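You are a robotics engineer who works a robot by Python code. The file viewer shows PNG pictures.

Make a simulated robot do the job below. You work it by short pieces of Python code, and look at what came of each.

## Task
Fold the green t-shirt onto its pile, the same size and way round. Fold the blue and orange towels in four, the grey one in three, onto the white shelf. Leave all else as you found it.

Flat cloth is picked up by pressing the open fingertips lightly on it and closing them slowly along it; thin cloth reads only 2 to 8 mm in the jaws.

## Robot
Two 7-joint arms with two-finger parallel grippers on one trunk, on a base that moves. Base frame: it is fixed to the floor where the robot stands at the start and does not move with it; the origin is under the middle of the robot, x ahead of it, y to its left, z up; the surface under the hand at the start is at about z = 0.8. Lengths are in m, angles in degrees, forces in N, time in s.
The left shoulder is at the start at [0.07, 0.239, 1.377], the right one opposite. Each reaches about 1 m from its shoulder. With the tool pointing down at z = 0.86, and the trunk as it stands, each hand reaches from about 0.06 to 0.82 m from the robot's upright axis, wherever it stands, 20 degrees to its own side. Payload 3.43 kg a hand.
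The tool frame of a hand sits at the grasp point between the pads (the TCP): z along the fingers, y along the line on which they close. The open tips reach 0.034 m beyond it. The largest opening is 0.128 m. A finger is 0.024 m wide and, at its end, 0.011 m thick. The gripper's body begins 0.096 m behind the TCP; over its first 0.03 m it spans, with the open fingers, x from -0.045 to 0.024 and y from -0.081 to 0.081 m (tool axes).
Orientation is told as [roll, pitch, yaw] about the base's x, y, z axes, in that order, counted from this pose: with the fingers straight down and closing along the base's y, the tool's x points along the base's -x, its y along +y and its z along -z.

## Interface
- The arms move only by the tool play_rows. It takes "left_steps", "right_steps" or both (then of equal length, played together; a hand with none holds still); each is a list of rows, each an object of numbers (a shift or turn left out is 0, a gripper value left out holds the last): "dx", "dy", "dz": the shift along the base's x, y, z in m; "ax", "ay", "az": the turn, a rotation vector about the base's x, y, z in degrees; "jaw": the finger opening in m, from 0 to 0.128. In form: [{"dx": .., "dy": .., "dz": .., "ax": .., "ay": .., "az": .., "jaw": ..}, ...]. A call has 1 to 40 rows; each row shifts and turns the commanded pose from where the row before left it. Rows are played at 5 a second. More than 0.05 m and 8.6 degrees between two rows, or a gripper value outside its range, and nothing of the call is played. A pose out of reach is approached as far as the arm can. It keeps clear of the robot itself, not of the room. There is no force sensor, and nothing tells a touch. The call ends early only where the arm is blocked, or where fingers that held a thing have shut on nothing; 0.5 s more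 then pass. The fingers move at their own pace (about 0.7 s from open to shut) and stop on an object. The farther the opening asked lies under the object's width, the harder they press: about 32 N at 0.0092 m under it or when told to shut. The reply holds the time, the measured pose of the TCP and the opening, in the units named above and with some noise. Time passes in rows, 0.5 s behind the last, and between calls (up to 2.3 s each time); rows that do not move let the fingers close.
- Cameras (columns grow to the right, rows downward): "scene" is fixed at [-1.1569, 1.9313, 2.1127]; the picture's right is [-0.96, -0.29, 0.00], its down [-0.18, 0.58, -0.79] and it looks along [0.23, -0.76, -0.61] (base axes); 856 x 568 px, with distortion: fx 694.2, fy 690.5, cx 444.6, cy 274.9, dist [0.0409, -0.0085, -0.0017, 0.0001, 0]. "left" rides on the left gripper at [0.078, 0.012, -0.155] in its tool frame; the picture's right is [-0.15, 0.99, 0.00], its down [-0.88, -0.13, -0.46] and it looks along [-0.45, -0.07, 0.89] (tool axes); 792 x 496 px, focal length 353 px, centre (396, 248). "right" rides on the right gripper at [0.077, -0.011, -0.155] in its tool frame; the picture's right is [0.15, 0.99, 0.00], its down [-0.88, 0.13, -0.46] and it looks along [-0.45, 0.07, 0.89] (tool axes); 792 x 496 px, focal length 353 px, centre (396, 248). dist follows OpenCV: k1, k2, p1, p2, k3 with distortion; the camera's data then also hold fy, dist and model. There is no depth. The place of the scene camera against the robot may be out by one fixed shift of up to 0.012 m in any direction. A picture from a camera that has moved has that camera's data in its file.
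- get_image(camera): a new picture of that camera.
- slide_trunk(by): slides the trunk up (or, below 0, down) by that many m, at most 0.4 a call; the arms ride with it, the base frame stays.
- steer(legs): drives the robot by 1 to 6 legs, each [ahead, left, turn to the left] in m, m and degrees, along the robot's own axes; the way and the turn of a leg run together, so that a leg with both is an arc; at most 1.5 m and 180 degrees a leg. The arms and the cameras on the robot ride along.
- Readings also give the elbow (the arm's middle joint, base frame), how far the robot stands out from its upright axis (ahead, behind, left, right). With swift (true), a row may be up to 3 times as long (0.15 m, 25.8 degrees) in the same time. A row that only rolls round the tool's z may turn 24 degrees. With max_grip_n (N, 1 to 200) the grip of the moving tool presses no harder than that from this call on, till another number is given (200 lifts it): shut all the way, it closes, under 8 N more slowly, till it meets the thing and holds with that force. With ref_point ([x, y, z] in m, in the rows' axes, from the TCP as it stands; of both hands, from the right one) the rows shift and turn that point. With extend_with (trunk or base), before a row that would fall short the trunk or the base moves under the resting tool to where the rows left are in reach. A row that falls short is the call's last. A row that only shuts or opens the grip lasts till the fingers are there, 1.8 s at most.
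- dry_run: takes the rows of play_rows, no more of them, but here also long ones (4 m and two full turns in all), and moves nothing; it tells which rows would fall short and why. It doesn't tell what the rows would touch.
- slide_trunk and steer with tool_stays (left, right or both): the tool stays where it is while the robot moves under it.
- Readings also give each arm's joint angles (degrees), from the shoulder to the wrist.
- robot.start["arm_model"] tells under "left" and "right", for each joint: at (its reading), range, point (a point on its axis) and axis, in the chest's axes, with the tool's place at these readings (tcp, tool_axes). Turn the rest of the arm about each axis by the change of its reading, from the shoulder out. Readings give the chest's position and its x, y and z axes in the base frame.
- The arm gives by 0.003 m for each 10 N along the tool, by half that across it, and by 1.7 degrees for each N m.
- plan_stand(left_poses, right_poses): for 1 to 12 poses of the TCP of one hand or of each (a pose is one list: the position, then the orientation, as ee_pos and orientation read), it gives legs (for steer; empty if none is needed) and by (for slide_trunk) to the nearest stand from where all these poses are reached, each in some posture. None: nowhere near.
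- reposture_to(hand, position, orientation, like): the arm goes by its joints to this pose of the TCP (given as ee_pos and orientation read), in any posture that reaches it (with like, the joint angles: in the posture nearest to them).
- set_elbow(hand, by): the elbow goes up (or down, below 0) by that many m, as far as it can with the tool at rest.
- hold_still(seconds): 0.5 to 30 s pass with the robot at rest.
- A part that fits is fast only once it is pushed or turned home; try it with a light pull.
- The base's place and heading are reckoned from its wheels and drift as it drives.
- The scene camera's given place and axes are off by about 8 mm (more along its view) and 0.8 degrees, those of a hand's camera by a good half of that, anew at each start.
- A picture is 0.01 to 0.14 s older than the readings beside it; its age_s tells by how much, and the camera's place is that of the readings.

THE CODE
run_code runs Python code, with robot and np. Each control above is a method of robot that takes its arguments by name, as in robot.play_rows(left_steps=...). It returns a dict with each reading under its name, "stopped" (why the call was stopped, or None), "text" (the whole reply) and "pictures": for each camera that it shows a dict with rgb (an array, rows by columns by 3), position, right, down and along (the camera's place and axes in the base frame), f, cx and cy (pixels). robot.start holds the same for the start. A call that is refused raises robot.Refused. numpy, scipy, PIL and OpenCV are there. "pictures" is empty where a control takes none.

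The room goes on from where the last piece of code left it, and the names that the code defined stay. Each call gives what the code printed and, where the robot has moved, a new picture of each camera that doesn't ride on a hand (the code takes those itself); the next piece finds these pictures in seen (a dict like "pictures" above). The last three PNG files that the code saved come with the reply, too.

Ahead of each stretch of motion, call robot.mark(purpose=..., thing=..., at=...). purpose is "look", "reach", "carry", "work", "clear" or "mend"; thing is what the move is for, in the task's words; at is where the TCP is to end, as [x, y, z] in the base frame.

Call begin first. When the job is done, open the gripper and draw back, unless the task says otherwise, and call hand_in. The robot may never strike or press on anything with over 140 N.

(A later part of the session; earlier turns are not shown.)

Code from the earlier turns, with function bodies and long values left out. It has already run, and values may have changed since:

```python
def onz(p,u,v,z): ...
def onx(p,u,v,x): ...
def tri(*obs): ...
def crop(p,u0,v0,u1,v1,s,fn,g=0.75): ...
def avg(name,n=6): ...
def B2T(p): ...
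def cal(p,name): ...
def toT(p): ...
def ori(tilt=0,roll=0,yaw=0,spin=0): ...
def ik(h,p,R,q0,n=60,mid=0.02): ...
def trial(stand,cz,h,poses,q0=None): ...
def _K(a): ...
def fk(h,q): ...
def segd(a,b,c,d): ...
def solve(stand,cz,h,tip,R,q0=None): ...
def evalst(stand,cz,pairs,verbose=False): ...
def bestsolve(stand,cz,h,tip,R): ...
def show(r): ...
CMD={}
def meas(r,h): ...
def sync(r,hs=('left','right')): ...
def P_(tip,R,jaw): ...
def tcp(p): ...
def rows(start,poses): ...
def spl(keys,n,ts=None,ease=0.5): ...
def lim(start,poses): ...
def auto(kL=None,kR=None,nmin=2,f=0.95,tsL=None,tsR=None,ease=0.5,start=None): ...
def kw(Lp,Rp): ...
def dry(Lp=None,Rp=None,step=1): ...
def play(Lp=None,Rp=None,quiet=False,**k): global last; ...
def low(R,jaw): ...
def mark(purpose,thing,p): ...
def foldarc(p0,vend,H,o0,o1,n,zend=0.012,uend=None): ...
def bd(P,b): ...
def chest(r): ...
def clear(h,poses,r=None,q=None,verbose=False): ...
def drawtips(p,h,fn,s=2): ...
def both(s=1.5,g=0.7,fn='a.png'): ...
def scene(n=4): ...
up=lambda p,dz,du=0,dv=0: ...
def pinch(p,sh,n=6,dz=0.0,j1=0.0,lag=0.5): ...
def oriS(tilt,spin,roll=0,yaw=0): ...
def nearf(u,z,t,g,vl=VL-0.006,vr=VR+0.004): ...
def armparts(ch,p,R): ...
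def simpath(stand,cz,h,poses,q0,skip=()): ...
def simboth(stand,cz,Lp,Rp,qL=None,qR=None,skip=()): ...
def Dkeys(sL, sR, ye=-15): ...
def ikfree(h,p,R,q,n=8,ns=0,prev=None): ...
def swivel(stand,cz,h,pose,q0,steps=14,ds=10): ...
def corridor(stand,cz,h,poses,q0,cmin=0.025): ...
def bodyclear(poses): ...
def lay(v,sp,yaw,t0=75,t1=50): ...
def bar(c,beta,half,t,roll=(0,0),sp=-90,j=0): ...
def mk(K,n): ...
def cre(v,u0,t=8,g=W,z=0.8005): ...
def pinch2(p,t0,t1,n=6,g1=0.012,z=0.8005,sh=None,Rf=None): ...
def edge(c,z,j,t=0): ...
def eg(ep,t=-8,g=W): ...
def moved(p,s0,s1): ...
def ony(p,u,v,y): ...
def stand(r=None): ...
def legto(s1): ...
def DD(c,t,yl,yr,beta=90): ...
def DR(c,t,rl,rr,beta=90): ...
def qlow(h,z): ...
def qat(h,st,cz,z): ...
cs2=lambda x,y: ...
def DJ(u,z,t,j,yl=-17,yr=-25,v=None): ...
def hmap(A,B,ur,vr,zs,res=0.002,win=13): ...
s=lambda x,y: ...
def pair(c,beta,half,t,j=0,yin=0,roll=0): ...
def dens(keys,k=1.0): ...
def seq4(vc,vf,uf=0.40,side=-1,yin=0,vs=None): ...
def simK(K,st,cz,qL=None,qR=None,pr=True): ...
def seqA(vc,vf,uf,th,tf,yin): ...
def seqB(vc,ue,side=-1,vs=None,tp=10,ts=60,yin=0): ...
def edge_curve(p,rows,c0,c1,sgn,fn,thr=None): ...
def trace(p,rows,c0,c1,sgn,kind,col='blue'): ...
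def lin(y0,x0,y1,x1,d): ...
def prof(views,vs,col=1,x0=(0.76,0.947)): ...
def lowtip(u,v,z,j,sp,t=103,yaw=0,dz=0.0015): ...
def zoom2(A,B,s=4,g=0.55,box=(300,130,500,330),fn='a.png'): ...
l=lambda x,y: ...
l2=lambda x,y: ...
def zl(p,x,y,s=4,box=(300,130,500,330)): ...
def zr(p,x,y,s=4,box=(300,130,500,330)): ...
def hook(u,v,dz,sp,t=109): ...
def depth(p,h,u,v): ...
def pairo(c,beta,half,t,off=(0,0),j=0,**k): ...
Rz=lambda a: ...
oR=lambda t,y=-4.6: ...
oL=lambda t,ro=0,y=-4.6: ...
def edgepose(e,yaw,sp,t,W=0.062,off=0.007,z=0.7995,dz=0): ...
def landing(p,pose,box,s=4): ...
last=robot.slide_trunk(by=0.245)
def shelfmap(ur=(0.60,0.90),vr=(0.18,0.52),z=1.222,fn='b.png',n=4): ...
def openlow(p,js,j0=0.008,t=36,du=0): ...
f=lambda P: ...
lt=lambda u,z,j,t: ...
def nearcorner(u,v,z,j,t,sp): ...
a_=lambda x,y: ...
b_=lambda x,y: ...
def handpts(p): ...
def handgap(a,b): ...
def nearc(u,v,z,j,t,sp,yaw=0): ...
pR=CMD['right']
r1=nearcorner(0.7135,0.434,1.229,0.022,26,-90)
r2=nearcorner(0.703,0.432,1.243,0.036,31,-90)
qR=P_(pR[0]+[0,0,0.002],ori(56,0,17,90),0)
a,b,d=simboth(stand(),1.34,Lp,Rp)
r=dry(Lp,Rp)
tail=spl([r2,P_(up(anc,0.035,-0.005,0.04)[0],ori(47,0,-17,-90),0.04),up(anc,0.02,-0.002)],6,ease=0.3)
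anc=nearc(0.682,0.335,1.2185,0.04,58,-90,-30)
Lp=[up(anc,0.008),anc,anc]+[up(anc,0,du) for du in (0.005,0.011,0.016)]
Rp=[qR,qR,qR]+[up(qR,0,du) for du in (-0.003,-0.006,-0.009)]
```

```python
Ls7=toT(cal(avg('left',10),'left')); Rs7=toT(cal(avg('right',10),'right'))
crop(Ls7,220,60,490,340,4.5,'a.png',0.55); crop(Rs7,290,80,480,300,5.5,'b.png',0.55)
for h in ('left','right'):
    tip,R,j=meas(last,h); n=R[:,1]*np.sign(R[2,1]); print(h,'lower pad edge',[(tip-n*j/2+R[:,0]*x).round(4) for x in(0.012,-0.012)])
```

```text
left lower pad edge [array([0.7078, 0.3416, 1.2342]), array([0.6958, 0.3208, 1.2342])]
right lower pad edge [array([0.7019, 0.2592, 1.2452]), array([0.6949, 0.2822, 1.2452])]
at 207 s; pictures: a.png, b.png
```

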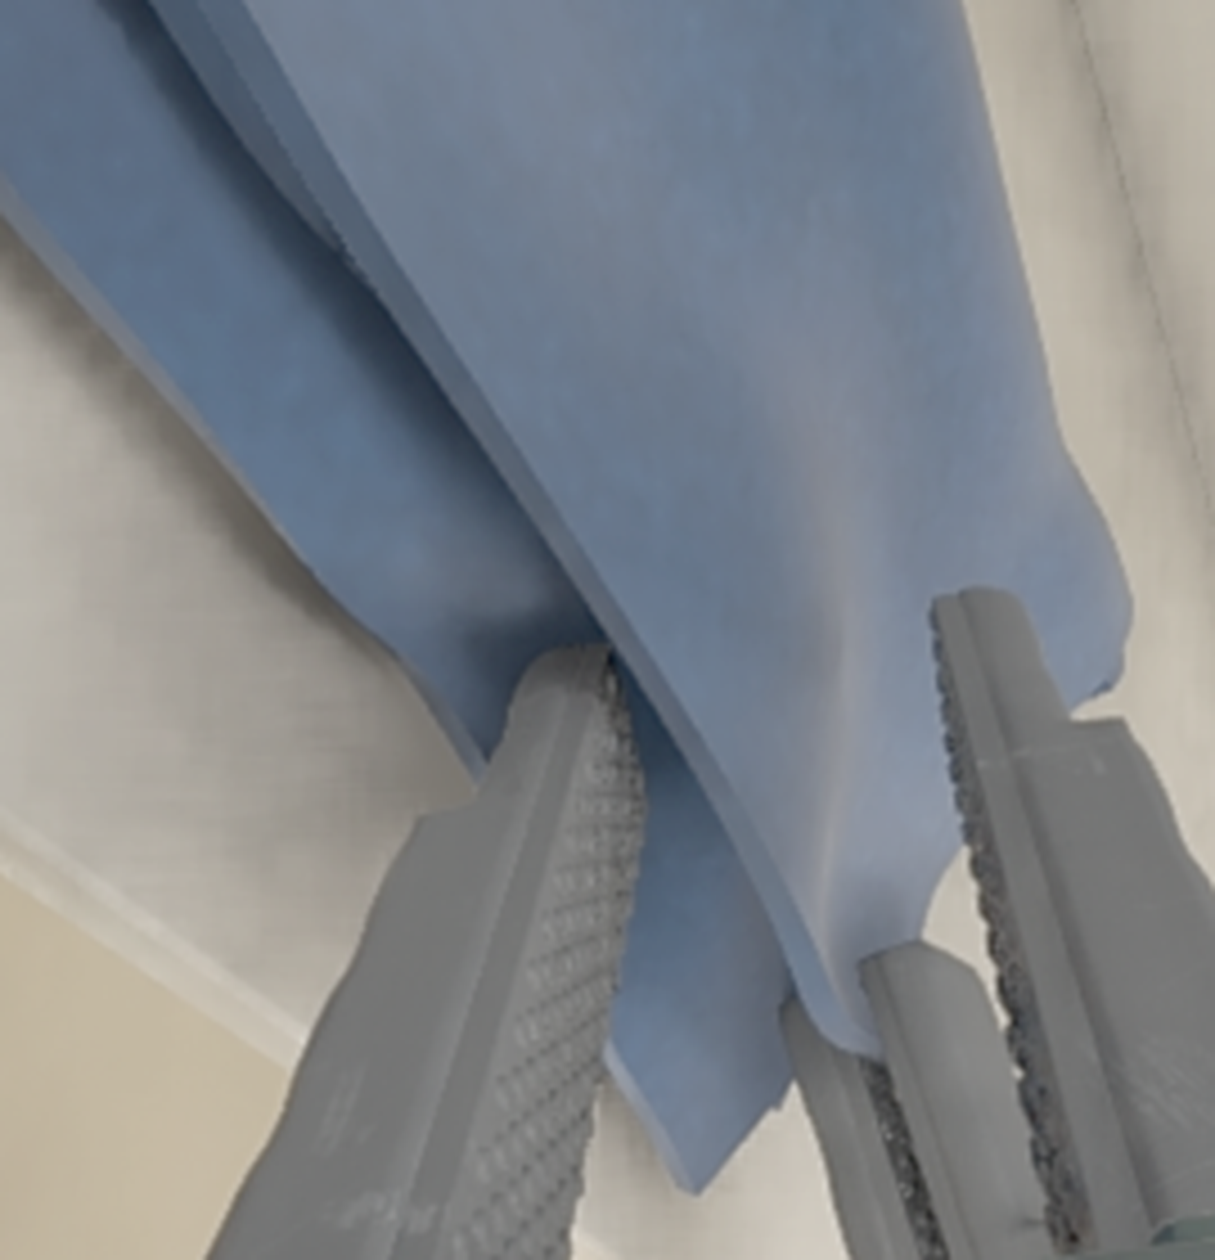

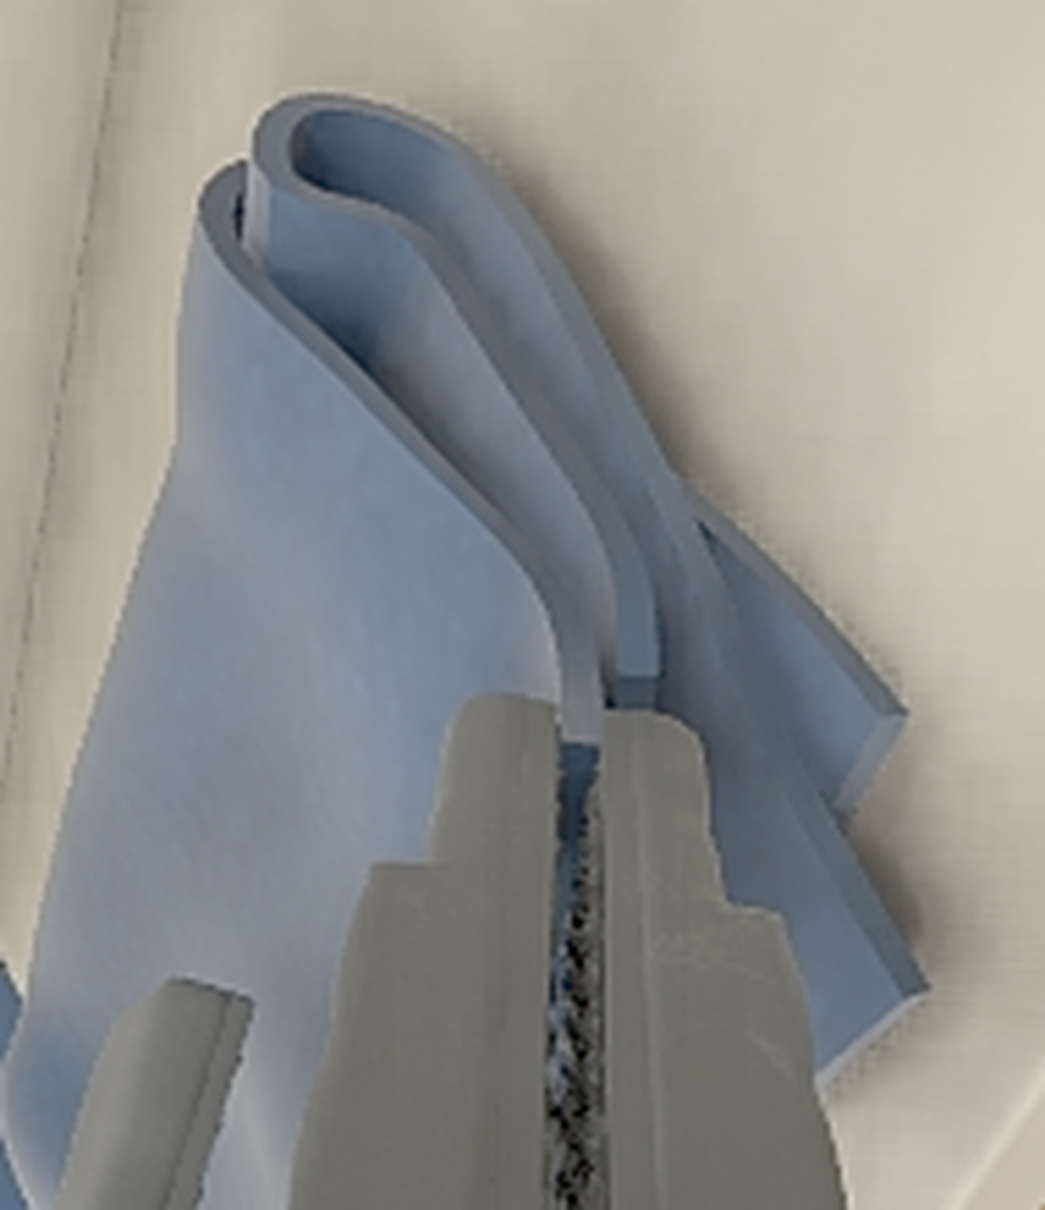

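```python
lt=lambda u,z,j,t,yaw=10,v=0.275:lowtip(u,v,z,j,90,t,yaw,dz=-0.001)
Rp=[lt(0.699,1.245,0.018,59,16,0.2715),lt(0.696,1.242,0.032,65,14,0.273),lt(0.694,1.239,0.04,71,12,0.274),lt(0.695,1.2375,0.04,76)]
ancp=lambda j:up(nearc(0.682,0.335,1.2195,j,58,-90,-30),0,0.016)
Lp=[ancp(j) for j in (0.05,0.06,0.07,0.075)]
print(lim(CMD['right'],Rp),[handgap(a,b) for a,b in zip(Lp,Rp)],handgap(Lp[-1],lt(0.725,1.2375,0.04,76)),bodyclear(Rp+[lt(0.725,1.2375,0.04,76)]))
a,b,d=simboth(stand(),1.34,Lp,Rp); print(a[:2],b[:2],d); r=dry(Lp,Rp)
if 'every row' in r['text']:
    mark('mend','blue towel',lt(0.72,1.2375,0.04,76)); play(Lp,Rp)
    Ls8=toT(cal(avg('left',6),'left')); Rs8=toT(cal(avg('right',6),'right')); crop(Ls8,200,60,490,340,4.2,'a.png',0.55); crop(Rs8,290,80,520,320,5,'b.png',0.55)
```

```text
(np.float64(0.11595668863230175), np.float64(0.7353797987878503)) [0.02, 0.019, 0.02, 0.024] 0.012 (0.049, 'hand', 'white')
((45, 2, 3), (0.057, 'body', 'white', 0)) ((47, 4, 3), (0.071, 'hand', 'white', 3)) 0.074
every row is in reach
stopped None t 207.9
left tipT [0.7184 0.3219 1.2657] ori [58.4, -0.1, -109.1] gap 0.0746 q [98.5, 22.8, -94.2, 80.4, 61.7, -40.8, -46.2] elb [0.3 0.7 1.4]
right tipT [0.6987 0.2747 1.2577] ori [-75.9, 0.1, 111.1] gap 0.0394 q [87.6, 27.4, -89.5, 99.0, 13.4, -62.6, -7.2] elb [ 0.3  -0.08  1.33]
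baseT [-0.166  0.323] 0.5 chest z 1.3449
 err left [-1.9 -0.2  5.1] [-0.3 -0.3 -0.2]
 err right [-1.  -1.2  1.8] [-0.1  0.1 -0. ]
at 208 s; pictures: scene, a.png, b.png
```

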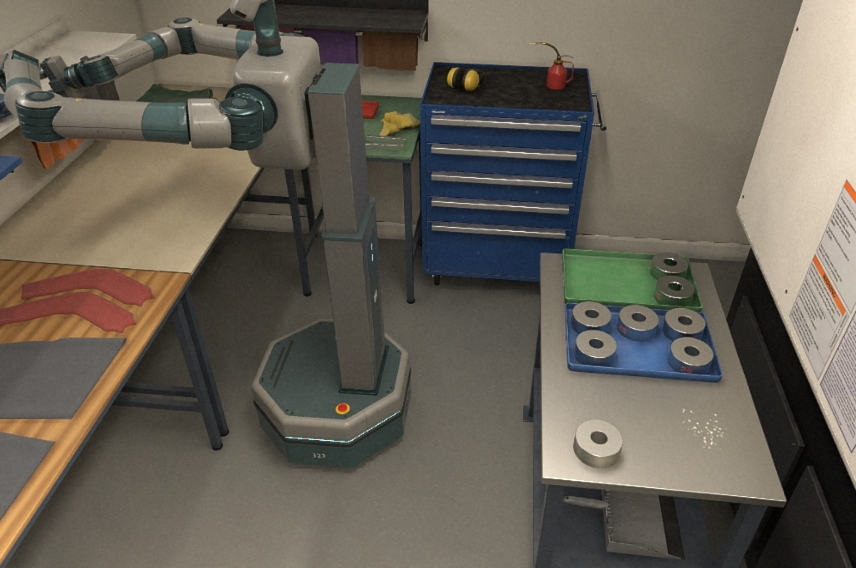

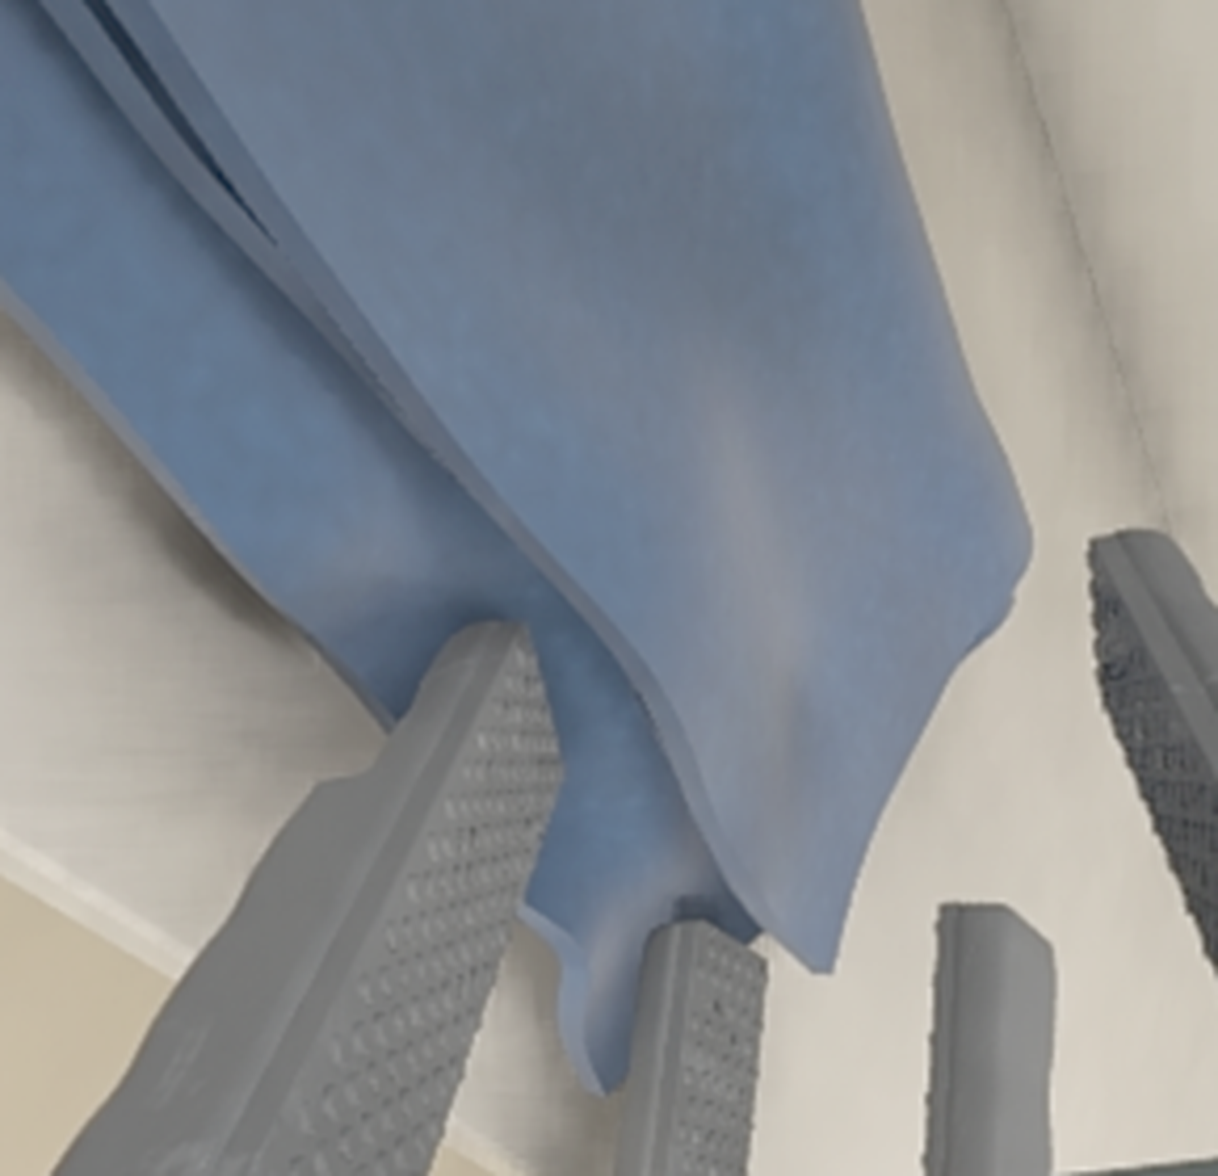

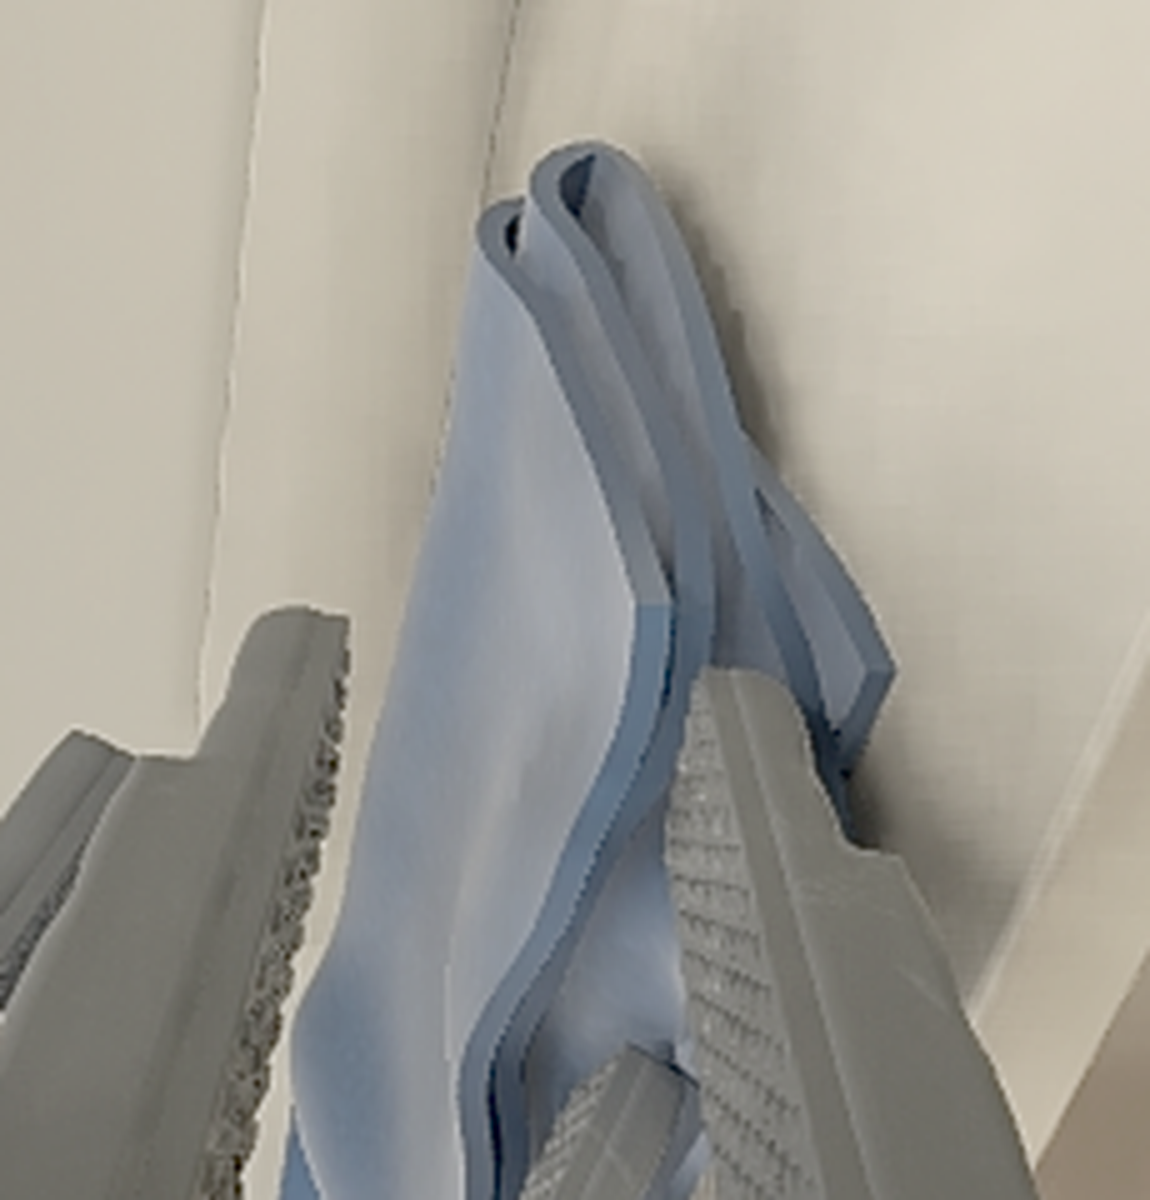

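```python
a_=lambda x,y:(Ls8,200+(x+.5)/4.2-.5,60+(y+.5)/4.2-.5); b_=lambda x,y:(Rs8,290+(x+.5)/5-.5,80+(y+.5)/5-.5)
print('top',tri(a_(823,972),b_(652,603)),'third',tri(a_(755,940),b_(697,612)),'fold outer',tri(a_(1028,565),b_(483,215)),'inner',tri(a_(1012,612),b_(535,170)))
print('second corner',onz(*a_(607,1092),1.227),'first',onz(*b_(880,665),1.225))
for h in ('left','right'):
    tip,R,j=meas(last,h); n=R[:,1]*np.sign(R[2,1]); print(h,'lower pad edge',[(tip-n*j/2+R[:,0]*x).round(4) for x in(0.012,-0.012)])
# third layer's underside along the finger's path
for x,y in ((712,620),(690,700),(660,790),(600,870),(530,1030)):
    print([onx(*b_(x,y),u).round(4) for u in(0.712,0.722)])
```

```text
top (array([0.6964, 0.2564, 1.2468]), [0.0008, 0.0008]) third (array([0.699 , 0.2606, 1.2371]), [0.0037, 0.0037]) fold outer (array([0.7933, 0.2473, 1.2487]), [0.0008, 0.0008]) inner (array([0.7881, 0.2382, 1.2439]), [0.0005, 0.0005])
second corner [0.6623601  0.27221576 1.227     ] first [0.68393792 0.25476777 1.225     ]
left lower pad edge [array([0.7075, 0.3421, 1.2339]), array([0.6954, 0.3213, 1.2339])]
right lower pad edge [array([0.6961, 0.262 , 1.2386]), array([0.6919, 0.2856, 1.2386])]
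[array([0.712 , 0.2667, 1.2327]), array([0.722 , 0.2725, 1.2281])]
[array([0.712 , 0.2785, 1.2326]), array([0.722 , 0.285 , 1.2279])]
[array([0.712 , 0.2928, 1.2331]), array([0.722 , 0.3001, 1.2285])]
[array([0.712 , 0.3065, 1.2384]), array([0.722 , 0.3146, 1.234 ])]
[array([0.712 , 0.3366, 1.2424]), array([0.722 , 0.3463, 1.2383])]
at 208 s; pictures: none, as the robot has not moved
```

```python
for v in (0.252,0.256,0.26): print(v,ony(*b_(697,612),v).round(4),'underside',ony(*b_(714,615),v).round(4))
print('prev third',tri(b_(697,612),(Rs7,290+635/5.5,80+678/5.5)))
crop(Ls8,320,230,420,330,10,'a.png',0.5); crop(Rs8,390,170,480,270,10,'b.png',0.5)
```

```text
0.252 [0.6882 0.252  1.2458] underside [0.6878 0.252  1.244 ]
0.256 [0.6952 0.256  1.2426] underside [0.6947 0.256  1.2407]
0.26 [0.7021 0.26   1.2395] underside [0.7017 0.26   1.2375]
prev third (array([0.708 , 0.2631, 1.2367]), [0.0002, 0.0002])
at 208 s; pictures: a.png, b.png
```

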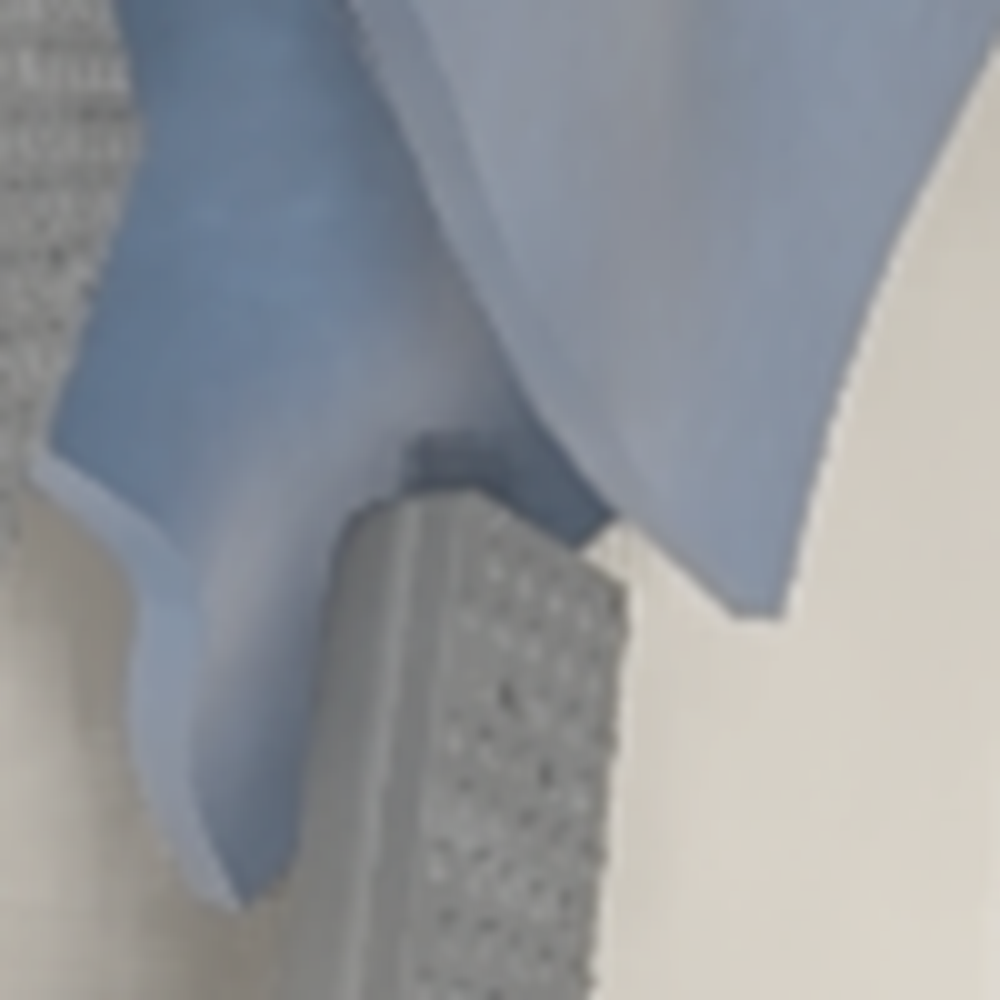

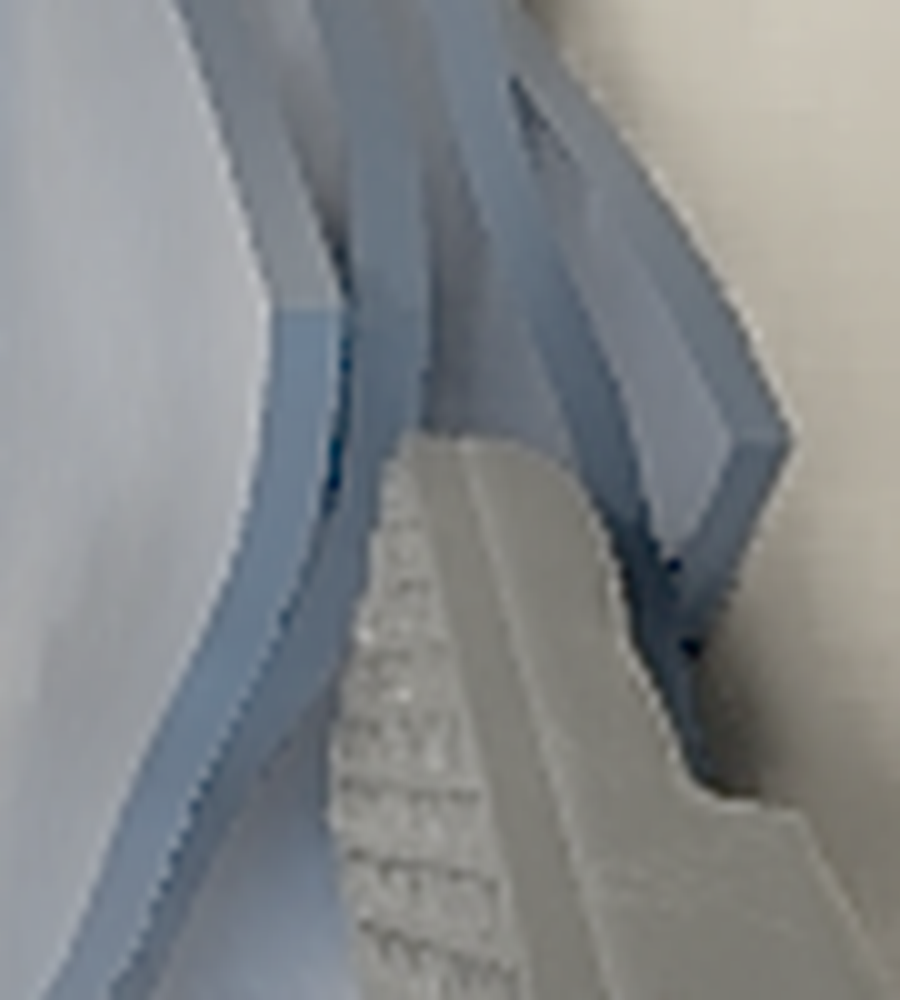

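```python
ll=lambda u,z,j,t,yaw=-27,v=0.337:lowtip(u,v,z,j,-90,t,yaw,dz=-0.0017)
Lp=[ll(0.7015,1.237,0.06,63,-29,0.333),ll(0.709,1.2375,0.048,68,-28,0.336),ll(0.719,1.2375,0.04,71),ll(0.729,1.238,0.036,72)]
pa=lt(0.695,1.2335,0.04,76); Rp=[pa]*4
print(lim(CMD['left'],Lp),[handgap(a,b) for a,b in zip(Lp,Rp)],bodyclear(Lp))
a,b,d=simboth(stand(),1.345,Lp,Rp); print(a[:2],b[:2],d); r=dry(Lp,Rp)
def look2(bl=(200,60,490,340),br=(290,80,520,320),n=6):
    A=toT(cal(avg('left',n),'left')); B=toT(cal(avg('right',n),'right')); crop(A,*bl,4.2,'a.png',0.55); crop(B,*br,5,'b.png',0.55); return A,B
if 'every row' in r['text'] and min(handgap(a,b) for a,b in zip(Lp,Rp))>0.015:
    mark('mend','blue towel',Lp[-1]); play(Lp,Rp); Ls9,Rs9=look2()
```

```text
(np.float64(0.1917073828687603), np.float64(0.5929020087701471)) [0.022, 0.03, 0.035, 0.04] (0.03, 'body', 'white')
((47, 2, 0), (0.03, 'body', 'white', 3)) ((47, 4, 0), (0.068, 'hand', 'white', 0)) 0.076
every row is in reach
stopped None t 209.2
left tipT [0.7319 0.3334 1.2558] ori [72.1, 0.0, -105.9] gap 0.0356 q [88.4, 25.9, -87.9, 86.0, 30.4, -37.4, -27.2] elb [0.3  0.72 1.33]
right tipT [0.699  0.2753 1.2562] ori [-76.3, 0.0, 111.2] gap 0.0388 q [87.2, 27.4, -89.4, 99.0, 12.5, -62.5, -6.8] elb [ 0.3  -0.08  1.33]
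baseT [-0.166  0.323] 0.5 chest z 1.3448
 err left [-2.1 -1.1  2.4] [-0.  -0.1  0. ]
 err right [-0.8 -0.5  4.3] [ 0.1 -0.3  0.1]
at 209 s; pictures: scene, a.png, b.png
```

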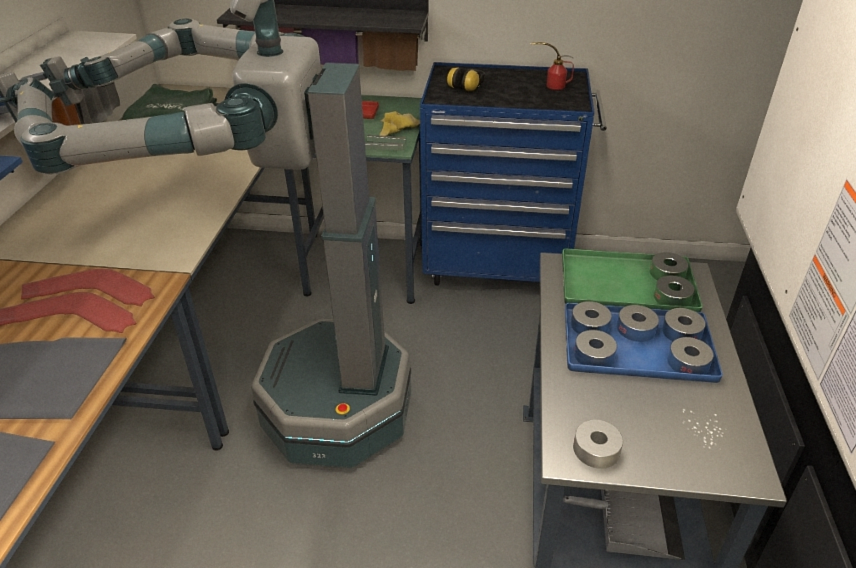

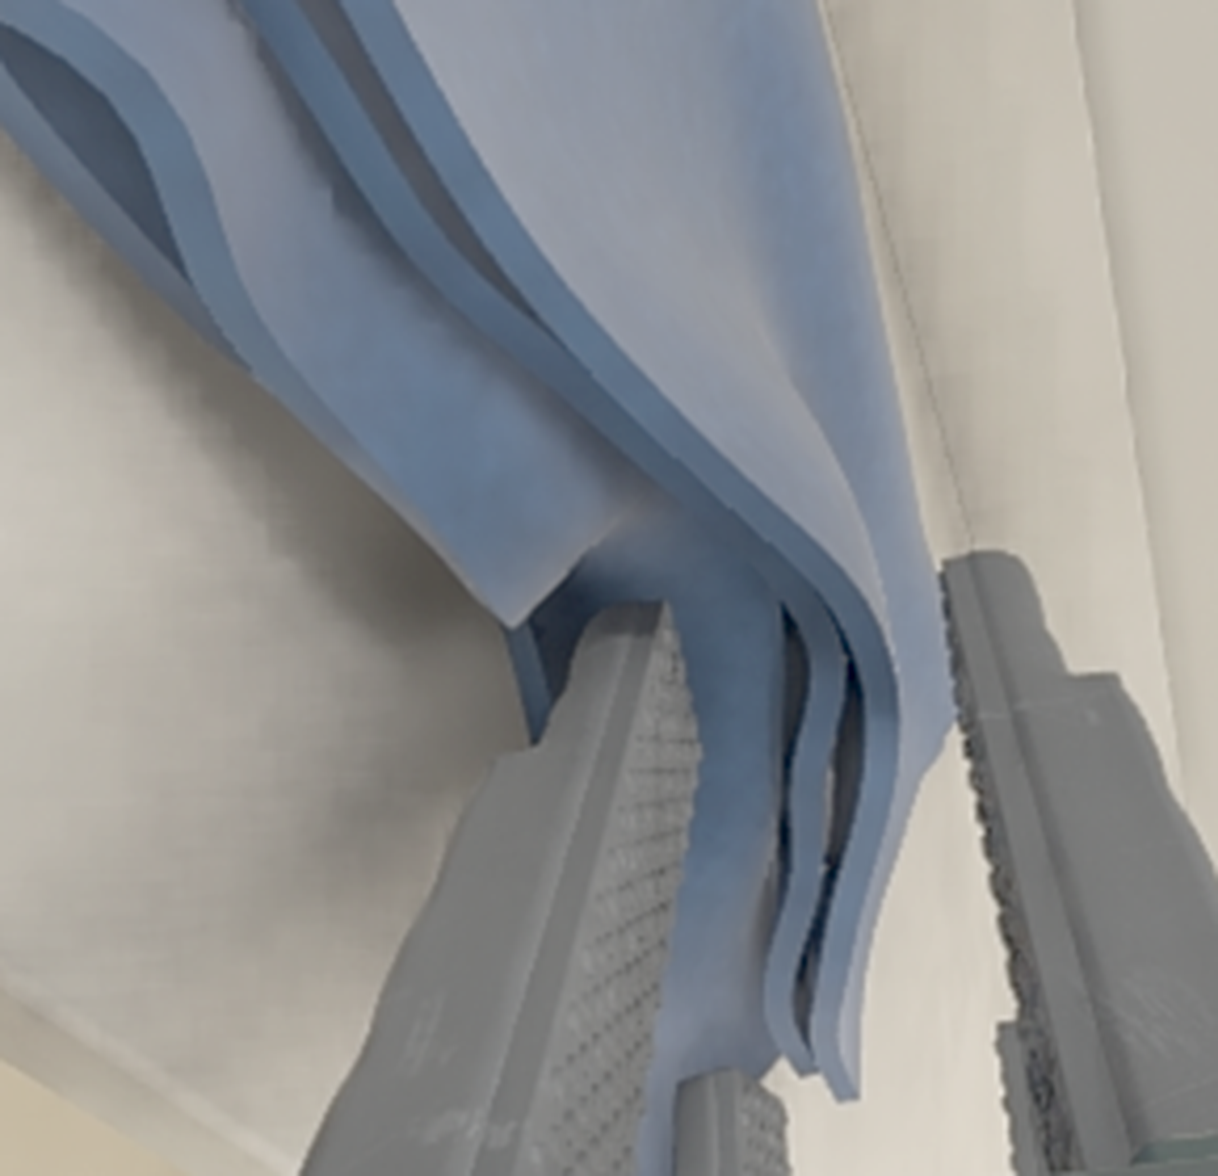

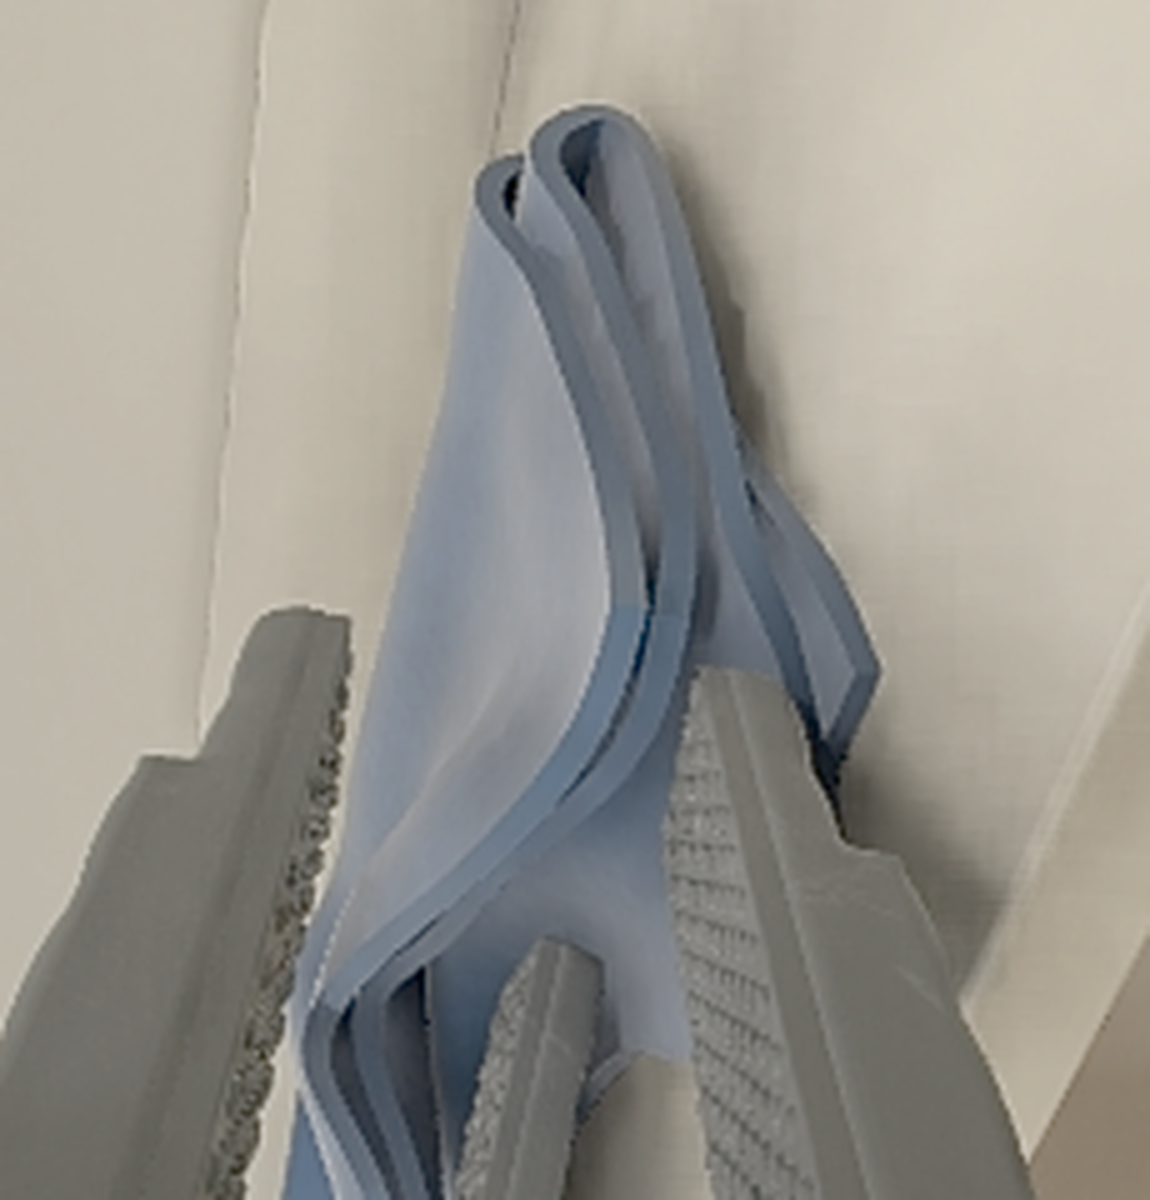

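```python
def polymatch(A,pa,B,pb):
    "for each point of polyline pa, the best point on polyline pb"
    pb=np.array(pb,float); t=np.linspace(0,len(pb)-1,400); Q=np.stack([np.interp(t,np.arange(len(pb)),pb[:,i]) for i in(0,1)],1); out=[]
    for a in pa:
        best=min(((lambda r:(sum(r[1]),r[0]))(tri(A(*a),B(*q))) for q in Q[::2]),key=lambda r:r[0]); out.append(np.r_[best[1],best[0]])
    return np.array(out).round(4)
a_=lambda x,y:(Ls9,200+(x+.5)/4.2-.5,60+(y+.5)/4.2-.5); b_=lambda x,y:(Rs9,290+(x+.5)/5-.5,80+(y+.5)/5-.5)
third_R=[(675,612),(665,690),(630,760),(570,812),(500,868),(420,950),(375,1000),(375,1070),(405,1160),(425,1200)]
print(polymatch(a_,[(805,1070),(783,980),(800,870),(812,780),(825,680),(800,600),(740,530),(670,475),(560,380)],b_,third_R))
top_R=[(628,608),(610,690),(560,765),(480,850),(400,930),(330,1005),(320,1060),(350,1150),(375,1200)]
print(polymatch(a_,[(845,1095),(830,990),(850,870),(880,730),(860,610),(780,530),(680,435)],b_,top_R))
tip,R,j=meas(last,'left'); n=R[:,1]*np.sign(R[2,1]); print('lower pad edge',[(tip-n*j/2+R[:,0]*x).round(4) for x in(0.012,-0.012)],'upper',(tip+n*j/2).round(4))
```

```text
[[0.6982 0.2673 1.2414 0.    ]
 [0.7117 0.2723 1.236  0.    ]
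 [0.7134 0.3052 1.2485 0.    ]
 [0.719  0.3203 1.2535 0.    ]
 [0.7236 0.3369 1.2592 0.    ]
 [0.7325 0.3427 1.2554 0.    ]
 [0.7474 0.3412 1.2426 0.    ]
 [0.7218 0.376  1.2523 0.    ]
 [0.7241 0.3889 1.2454 0.0034]]
[[6.9500e-01 2.6640e-01 1.2489e+00 4.0000e-04]
 [7.1310e-01 2.6680e-01 1.2424e+00 0.0000e+00]
 [7.1180e-01 3.0840e-01 1.2574e+00 0.0000e+00]
 [7.1840e-01 3.3290e-01 1.2668e+00 0.0000e+00]
 [7.2930e-01 3.4410e-01 1.2648e+00 0.0000e+00]
 [7.4750e-01 3.4080e-01 1.2485e+00 0.0000e+00]
 [7.7550e-01 3.3490e-01 1.2230e+00 0.0000e+00]]
lower pad edge [array([0.7325, 0.3465, 1.2389]), array([0.7216, 0.3252, 1.2389])] upper [0.7368 0.3309 1.2728]
at 209 s; pictures: none, as the robot has not moved
```

```python
Lp=[ll(0.733,1.2455,0.034,72),ll(0.740,1.251,0.030,73),ll(0.747,1.254,0.026,74)]
print(bodyclear(Lp),[handgap(a,pa) for a in Lp]); play(Lp); Ls9,Rs9=look2()
```

```text
(0.012, 'body', 'white') [0.042, 0.044, 0.048]
stopped None t 210.4
left tipT [0.7488 0.3347 1.2661] ori [74.0, 0.1, -105.9] gap 0.0256 q [88.2, 25.0, -87.2, 82.7, 29.6, -34.9, -27.9] elb [0.3  0.72 1.33]
right tipT [0.6991 0.2753 1.2561] ori [-76.3, 0.0, 111.2] gap 0.0388 q [87.2, 27.4, -89.4, 99.1, 12.5, -62.6, -6.8] elb [ 0.3  -0.08  1.33]
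baseT [-0.166  0.323] 0.5 chest z 1.3449
 err left [-1.4 -0.7  1.3] [ 0.1 -0.  -0. ]
 err right [-0.7 -0.5  4.2] [ 0.1 -0.3  0.1]
at 210 s; pictures: scene, a.png, b.png
```

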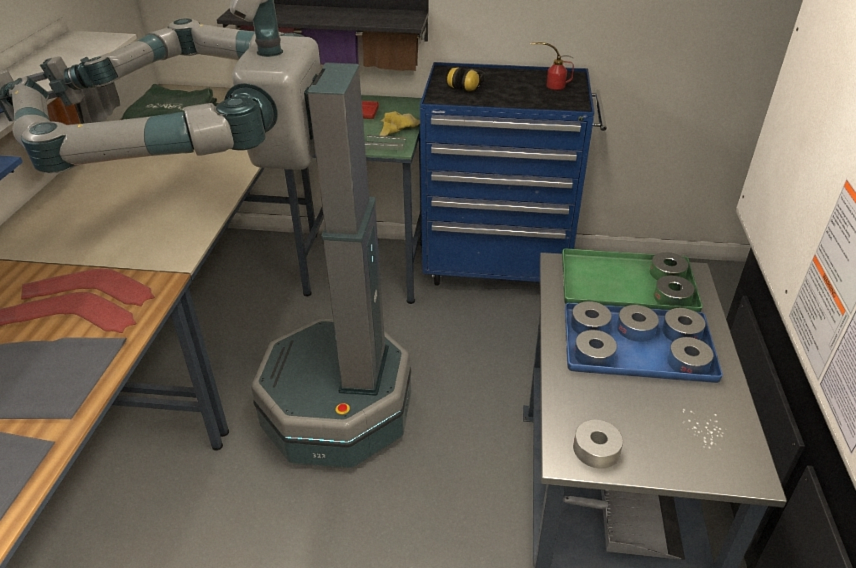

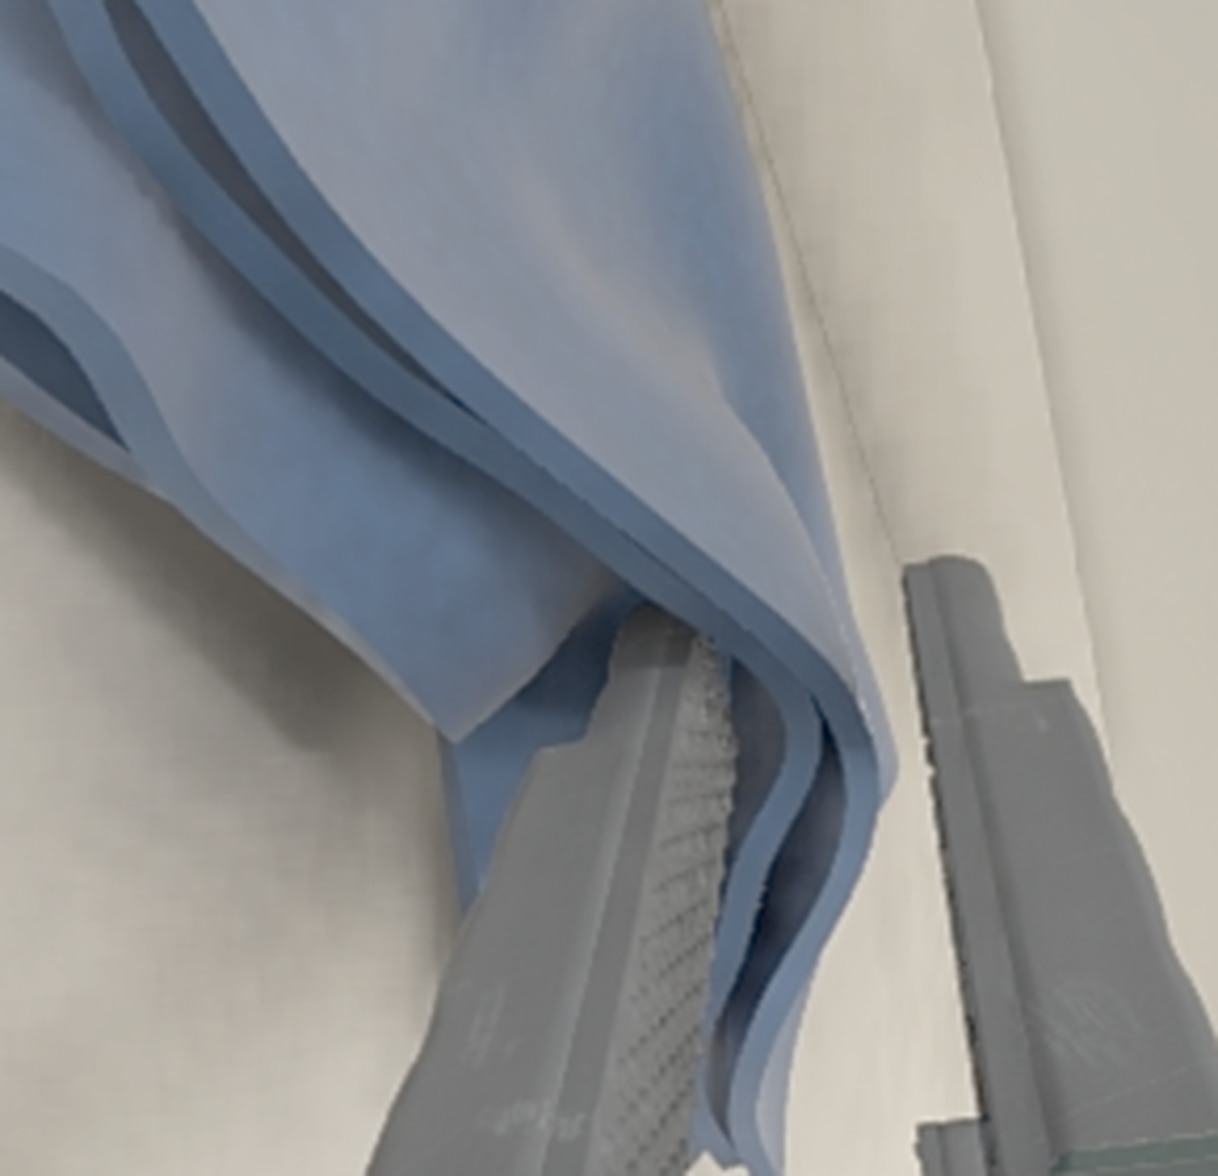

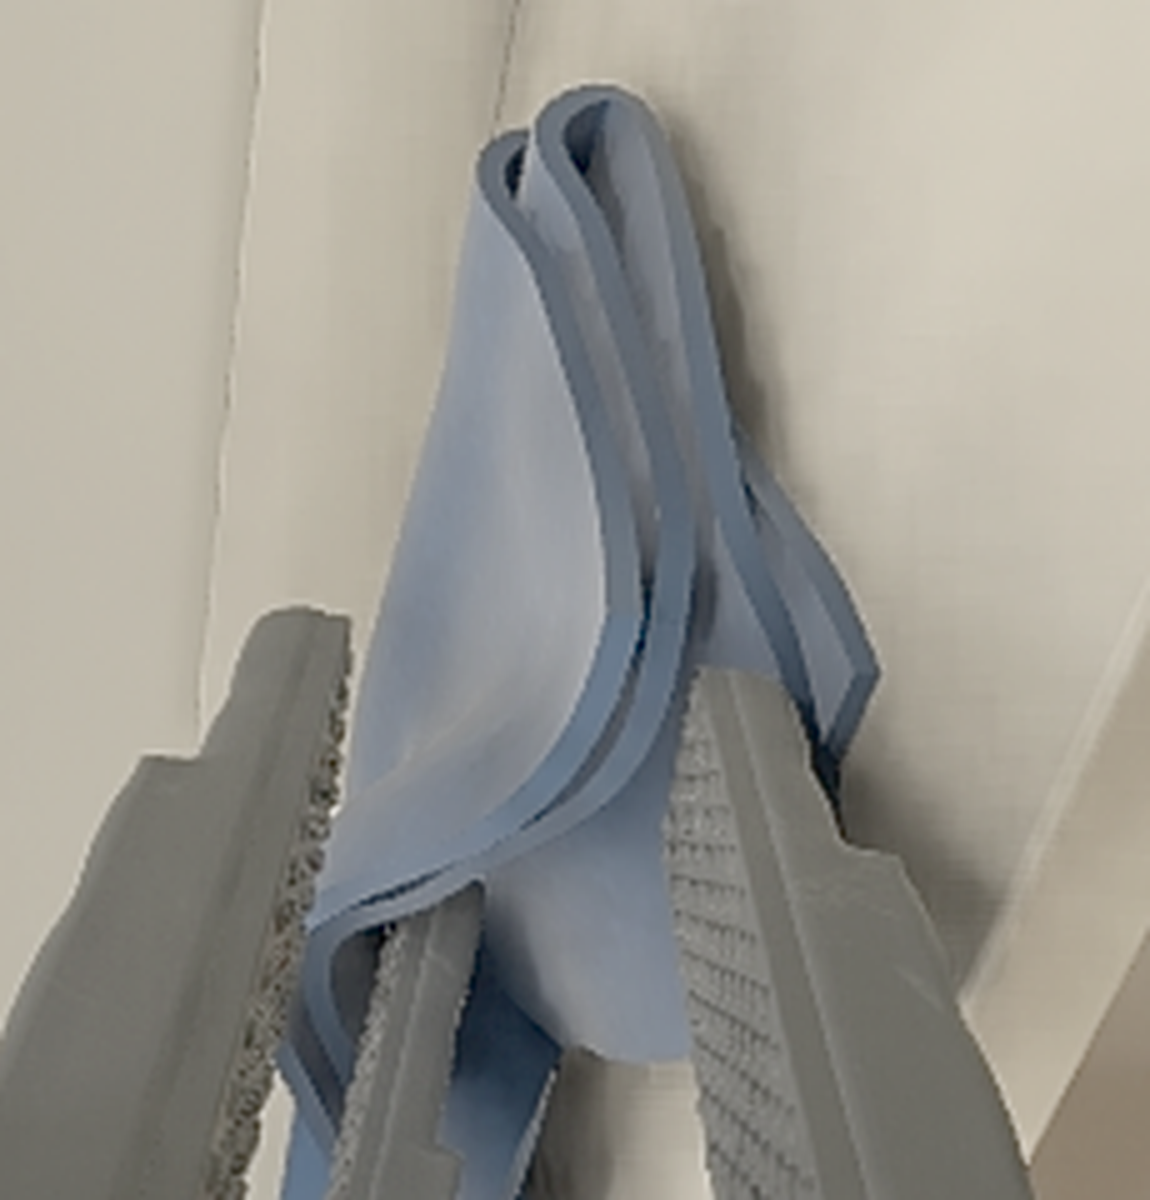

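```python
Lp=[ll(0.748,1.258,0.016,74)]; Lp.append(P_(ll(0.748,1.260,0.007,74)[0],Lp[-1][1],0))
play(Lp,quiet=True); print(last['left_finger_gap'])
if 0.004<last['left_finger_gap']<0.0095:
    p=CMD['left']; k=P_((0.722,0.337,1.305),ori(62,0,-24,-90),0)
    Lp=spl([p,k],4,ease=0.4); Rp=[lt(0.695,1.2335,j,76) for j in (0.05,0.06,0.07,0.07)]
    print([handgap(a,b) for a,b in zip(Lp,Rp)]); play(Lp,Rp)
Ls9,Rs9=look2(bl=(120,60,490,340))
```

```text
0.005
[0.044, 0.039, 0.035, 0.033]
stopped None t 212.6
left tipT [0.7212 0.3364 1.3064] ori [62.2, -0.1, -102.9] gap 0.005 q [100.4, 23.6, -92.9, 83.8, 52.7, -45.6, -35.0] elb [0.3  0.71 1.42]
right tipT [0.7019 0.2759 1.2706] ori [-76.3, 0.0, 111.2] gap 0.0688 q [88.4, 27.2, -88.9, 98.5, 14.2, -62.4, -7.9] elb [ 0.3  -0.08  1.33]
baseT [-0.166  0.323] 0.5 chest z 1.3452
 err left [-0.8 -0.6  1.4] [-0.2 -0.1  0. ]
 err right [-1.4 -0.6  4.2] [ 0.1 -0.3  0.1]
at 213 s; pictures: scene, a.png, b.png
```

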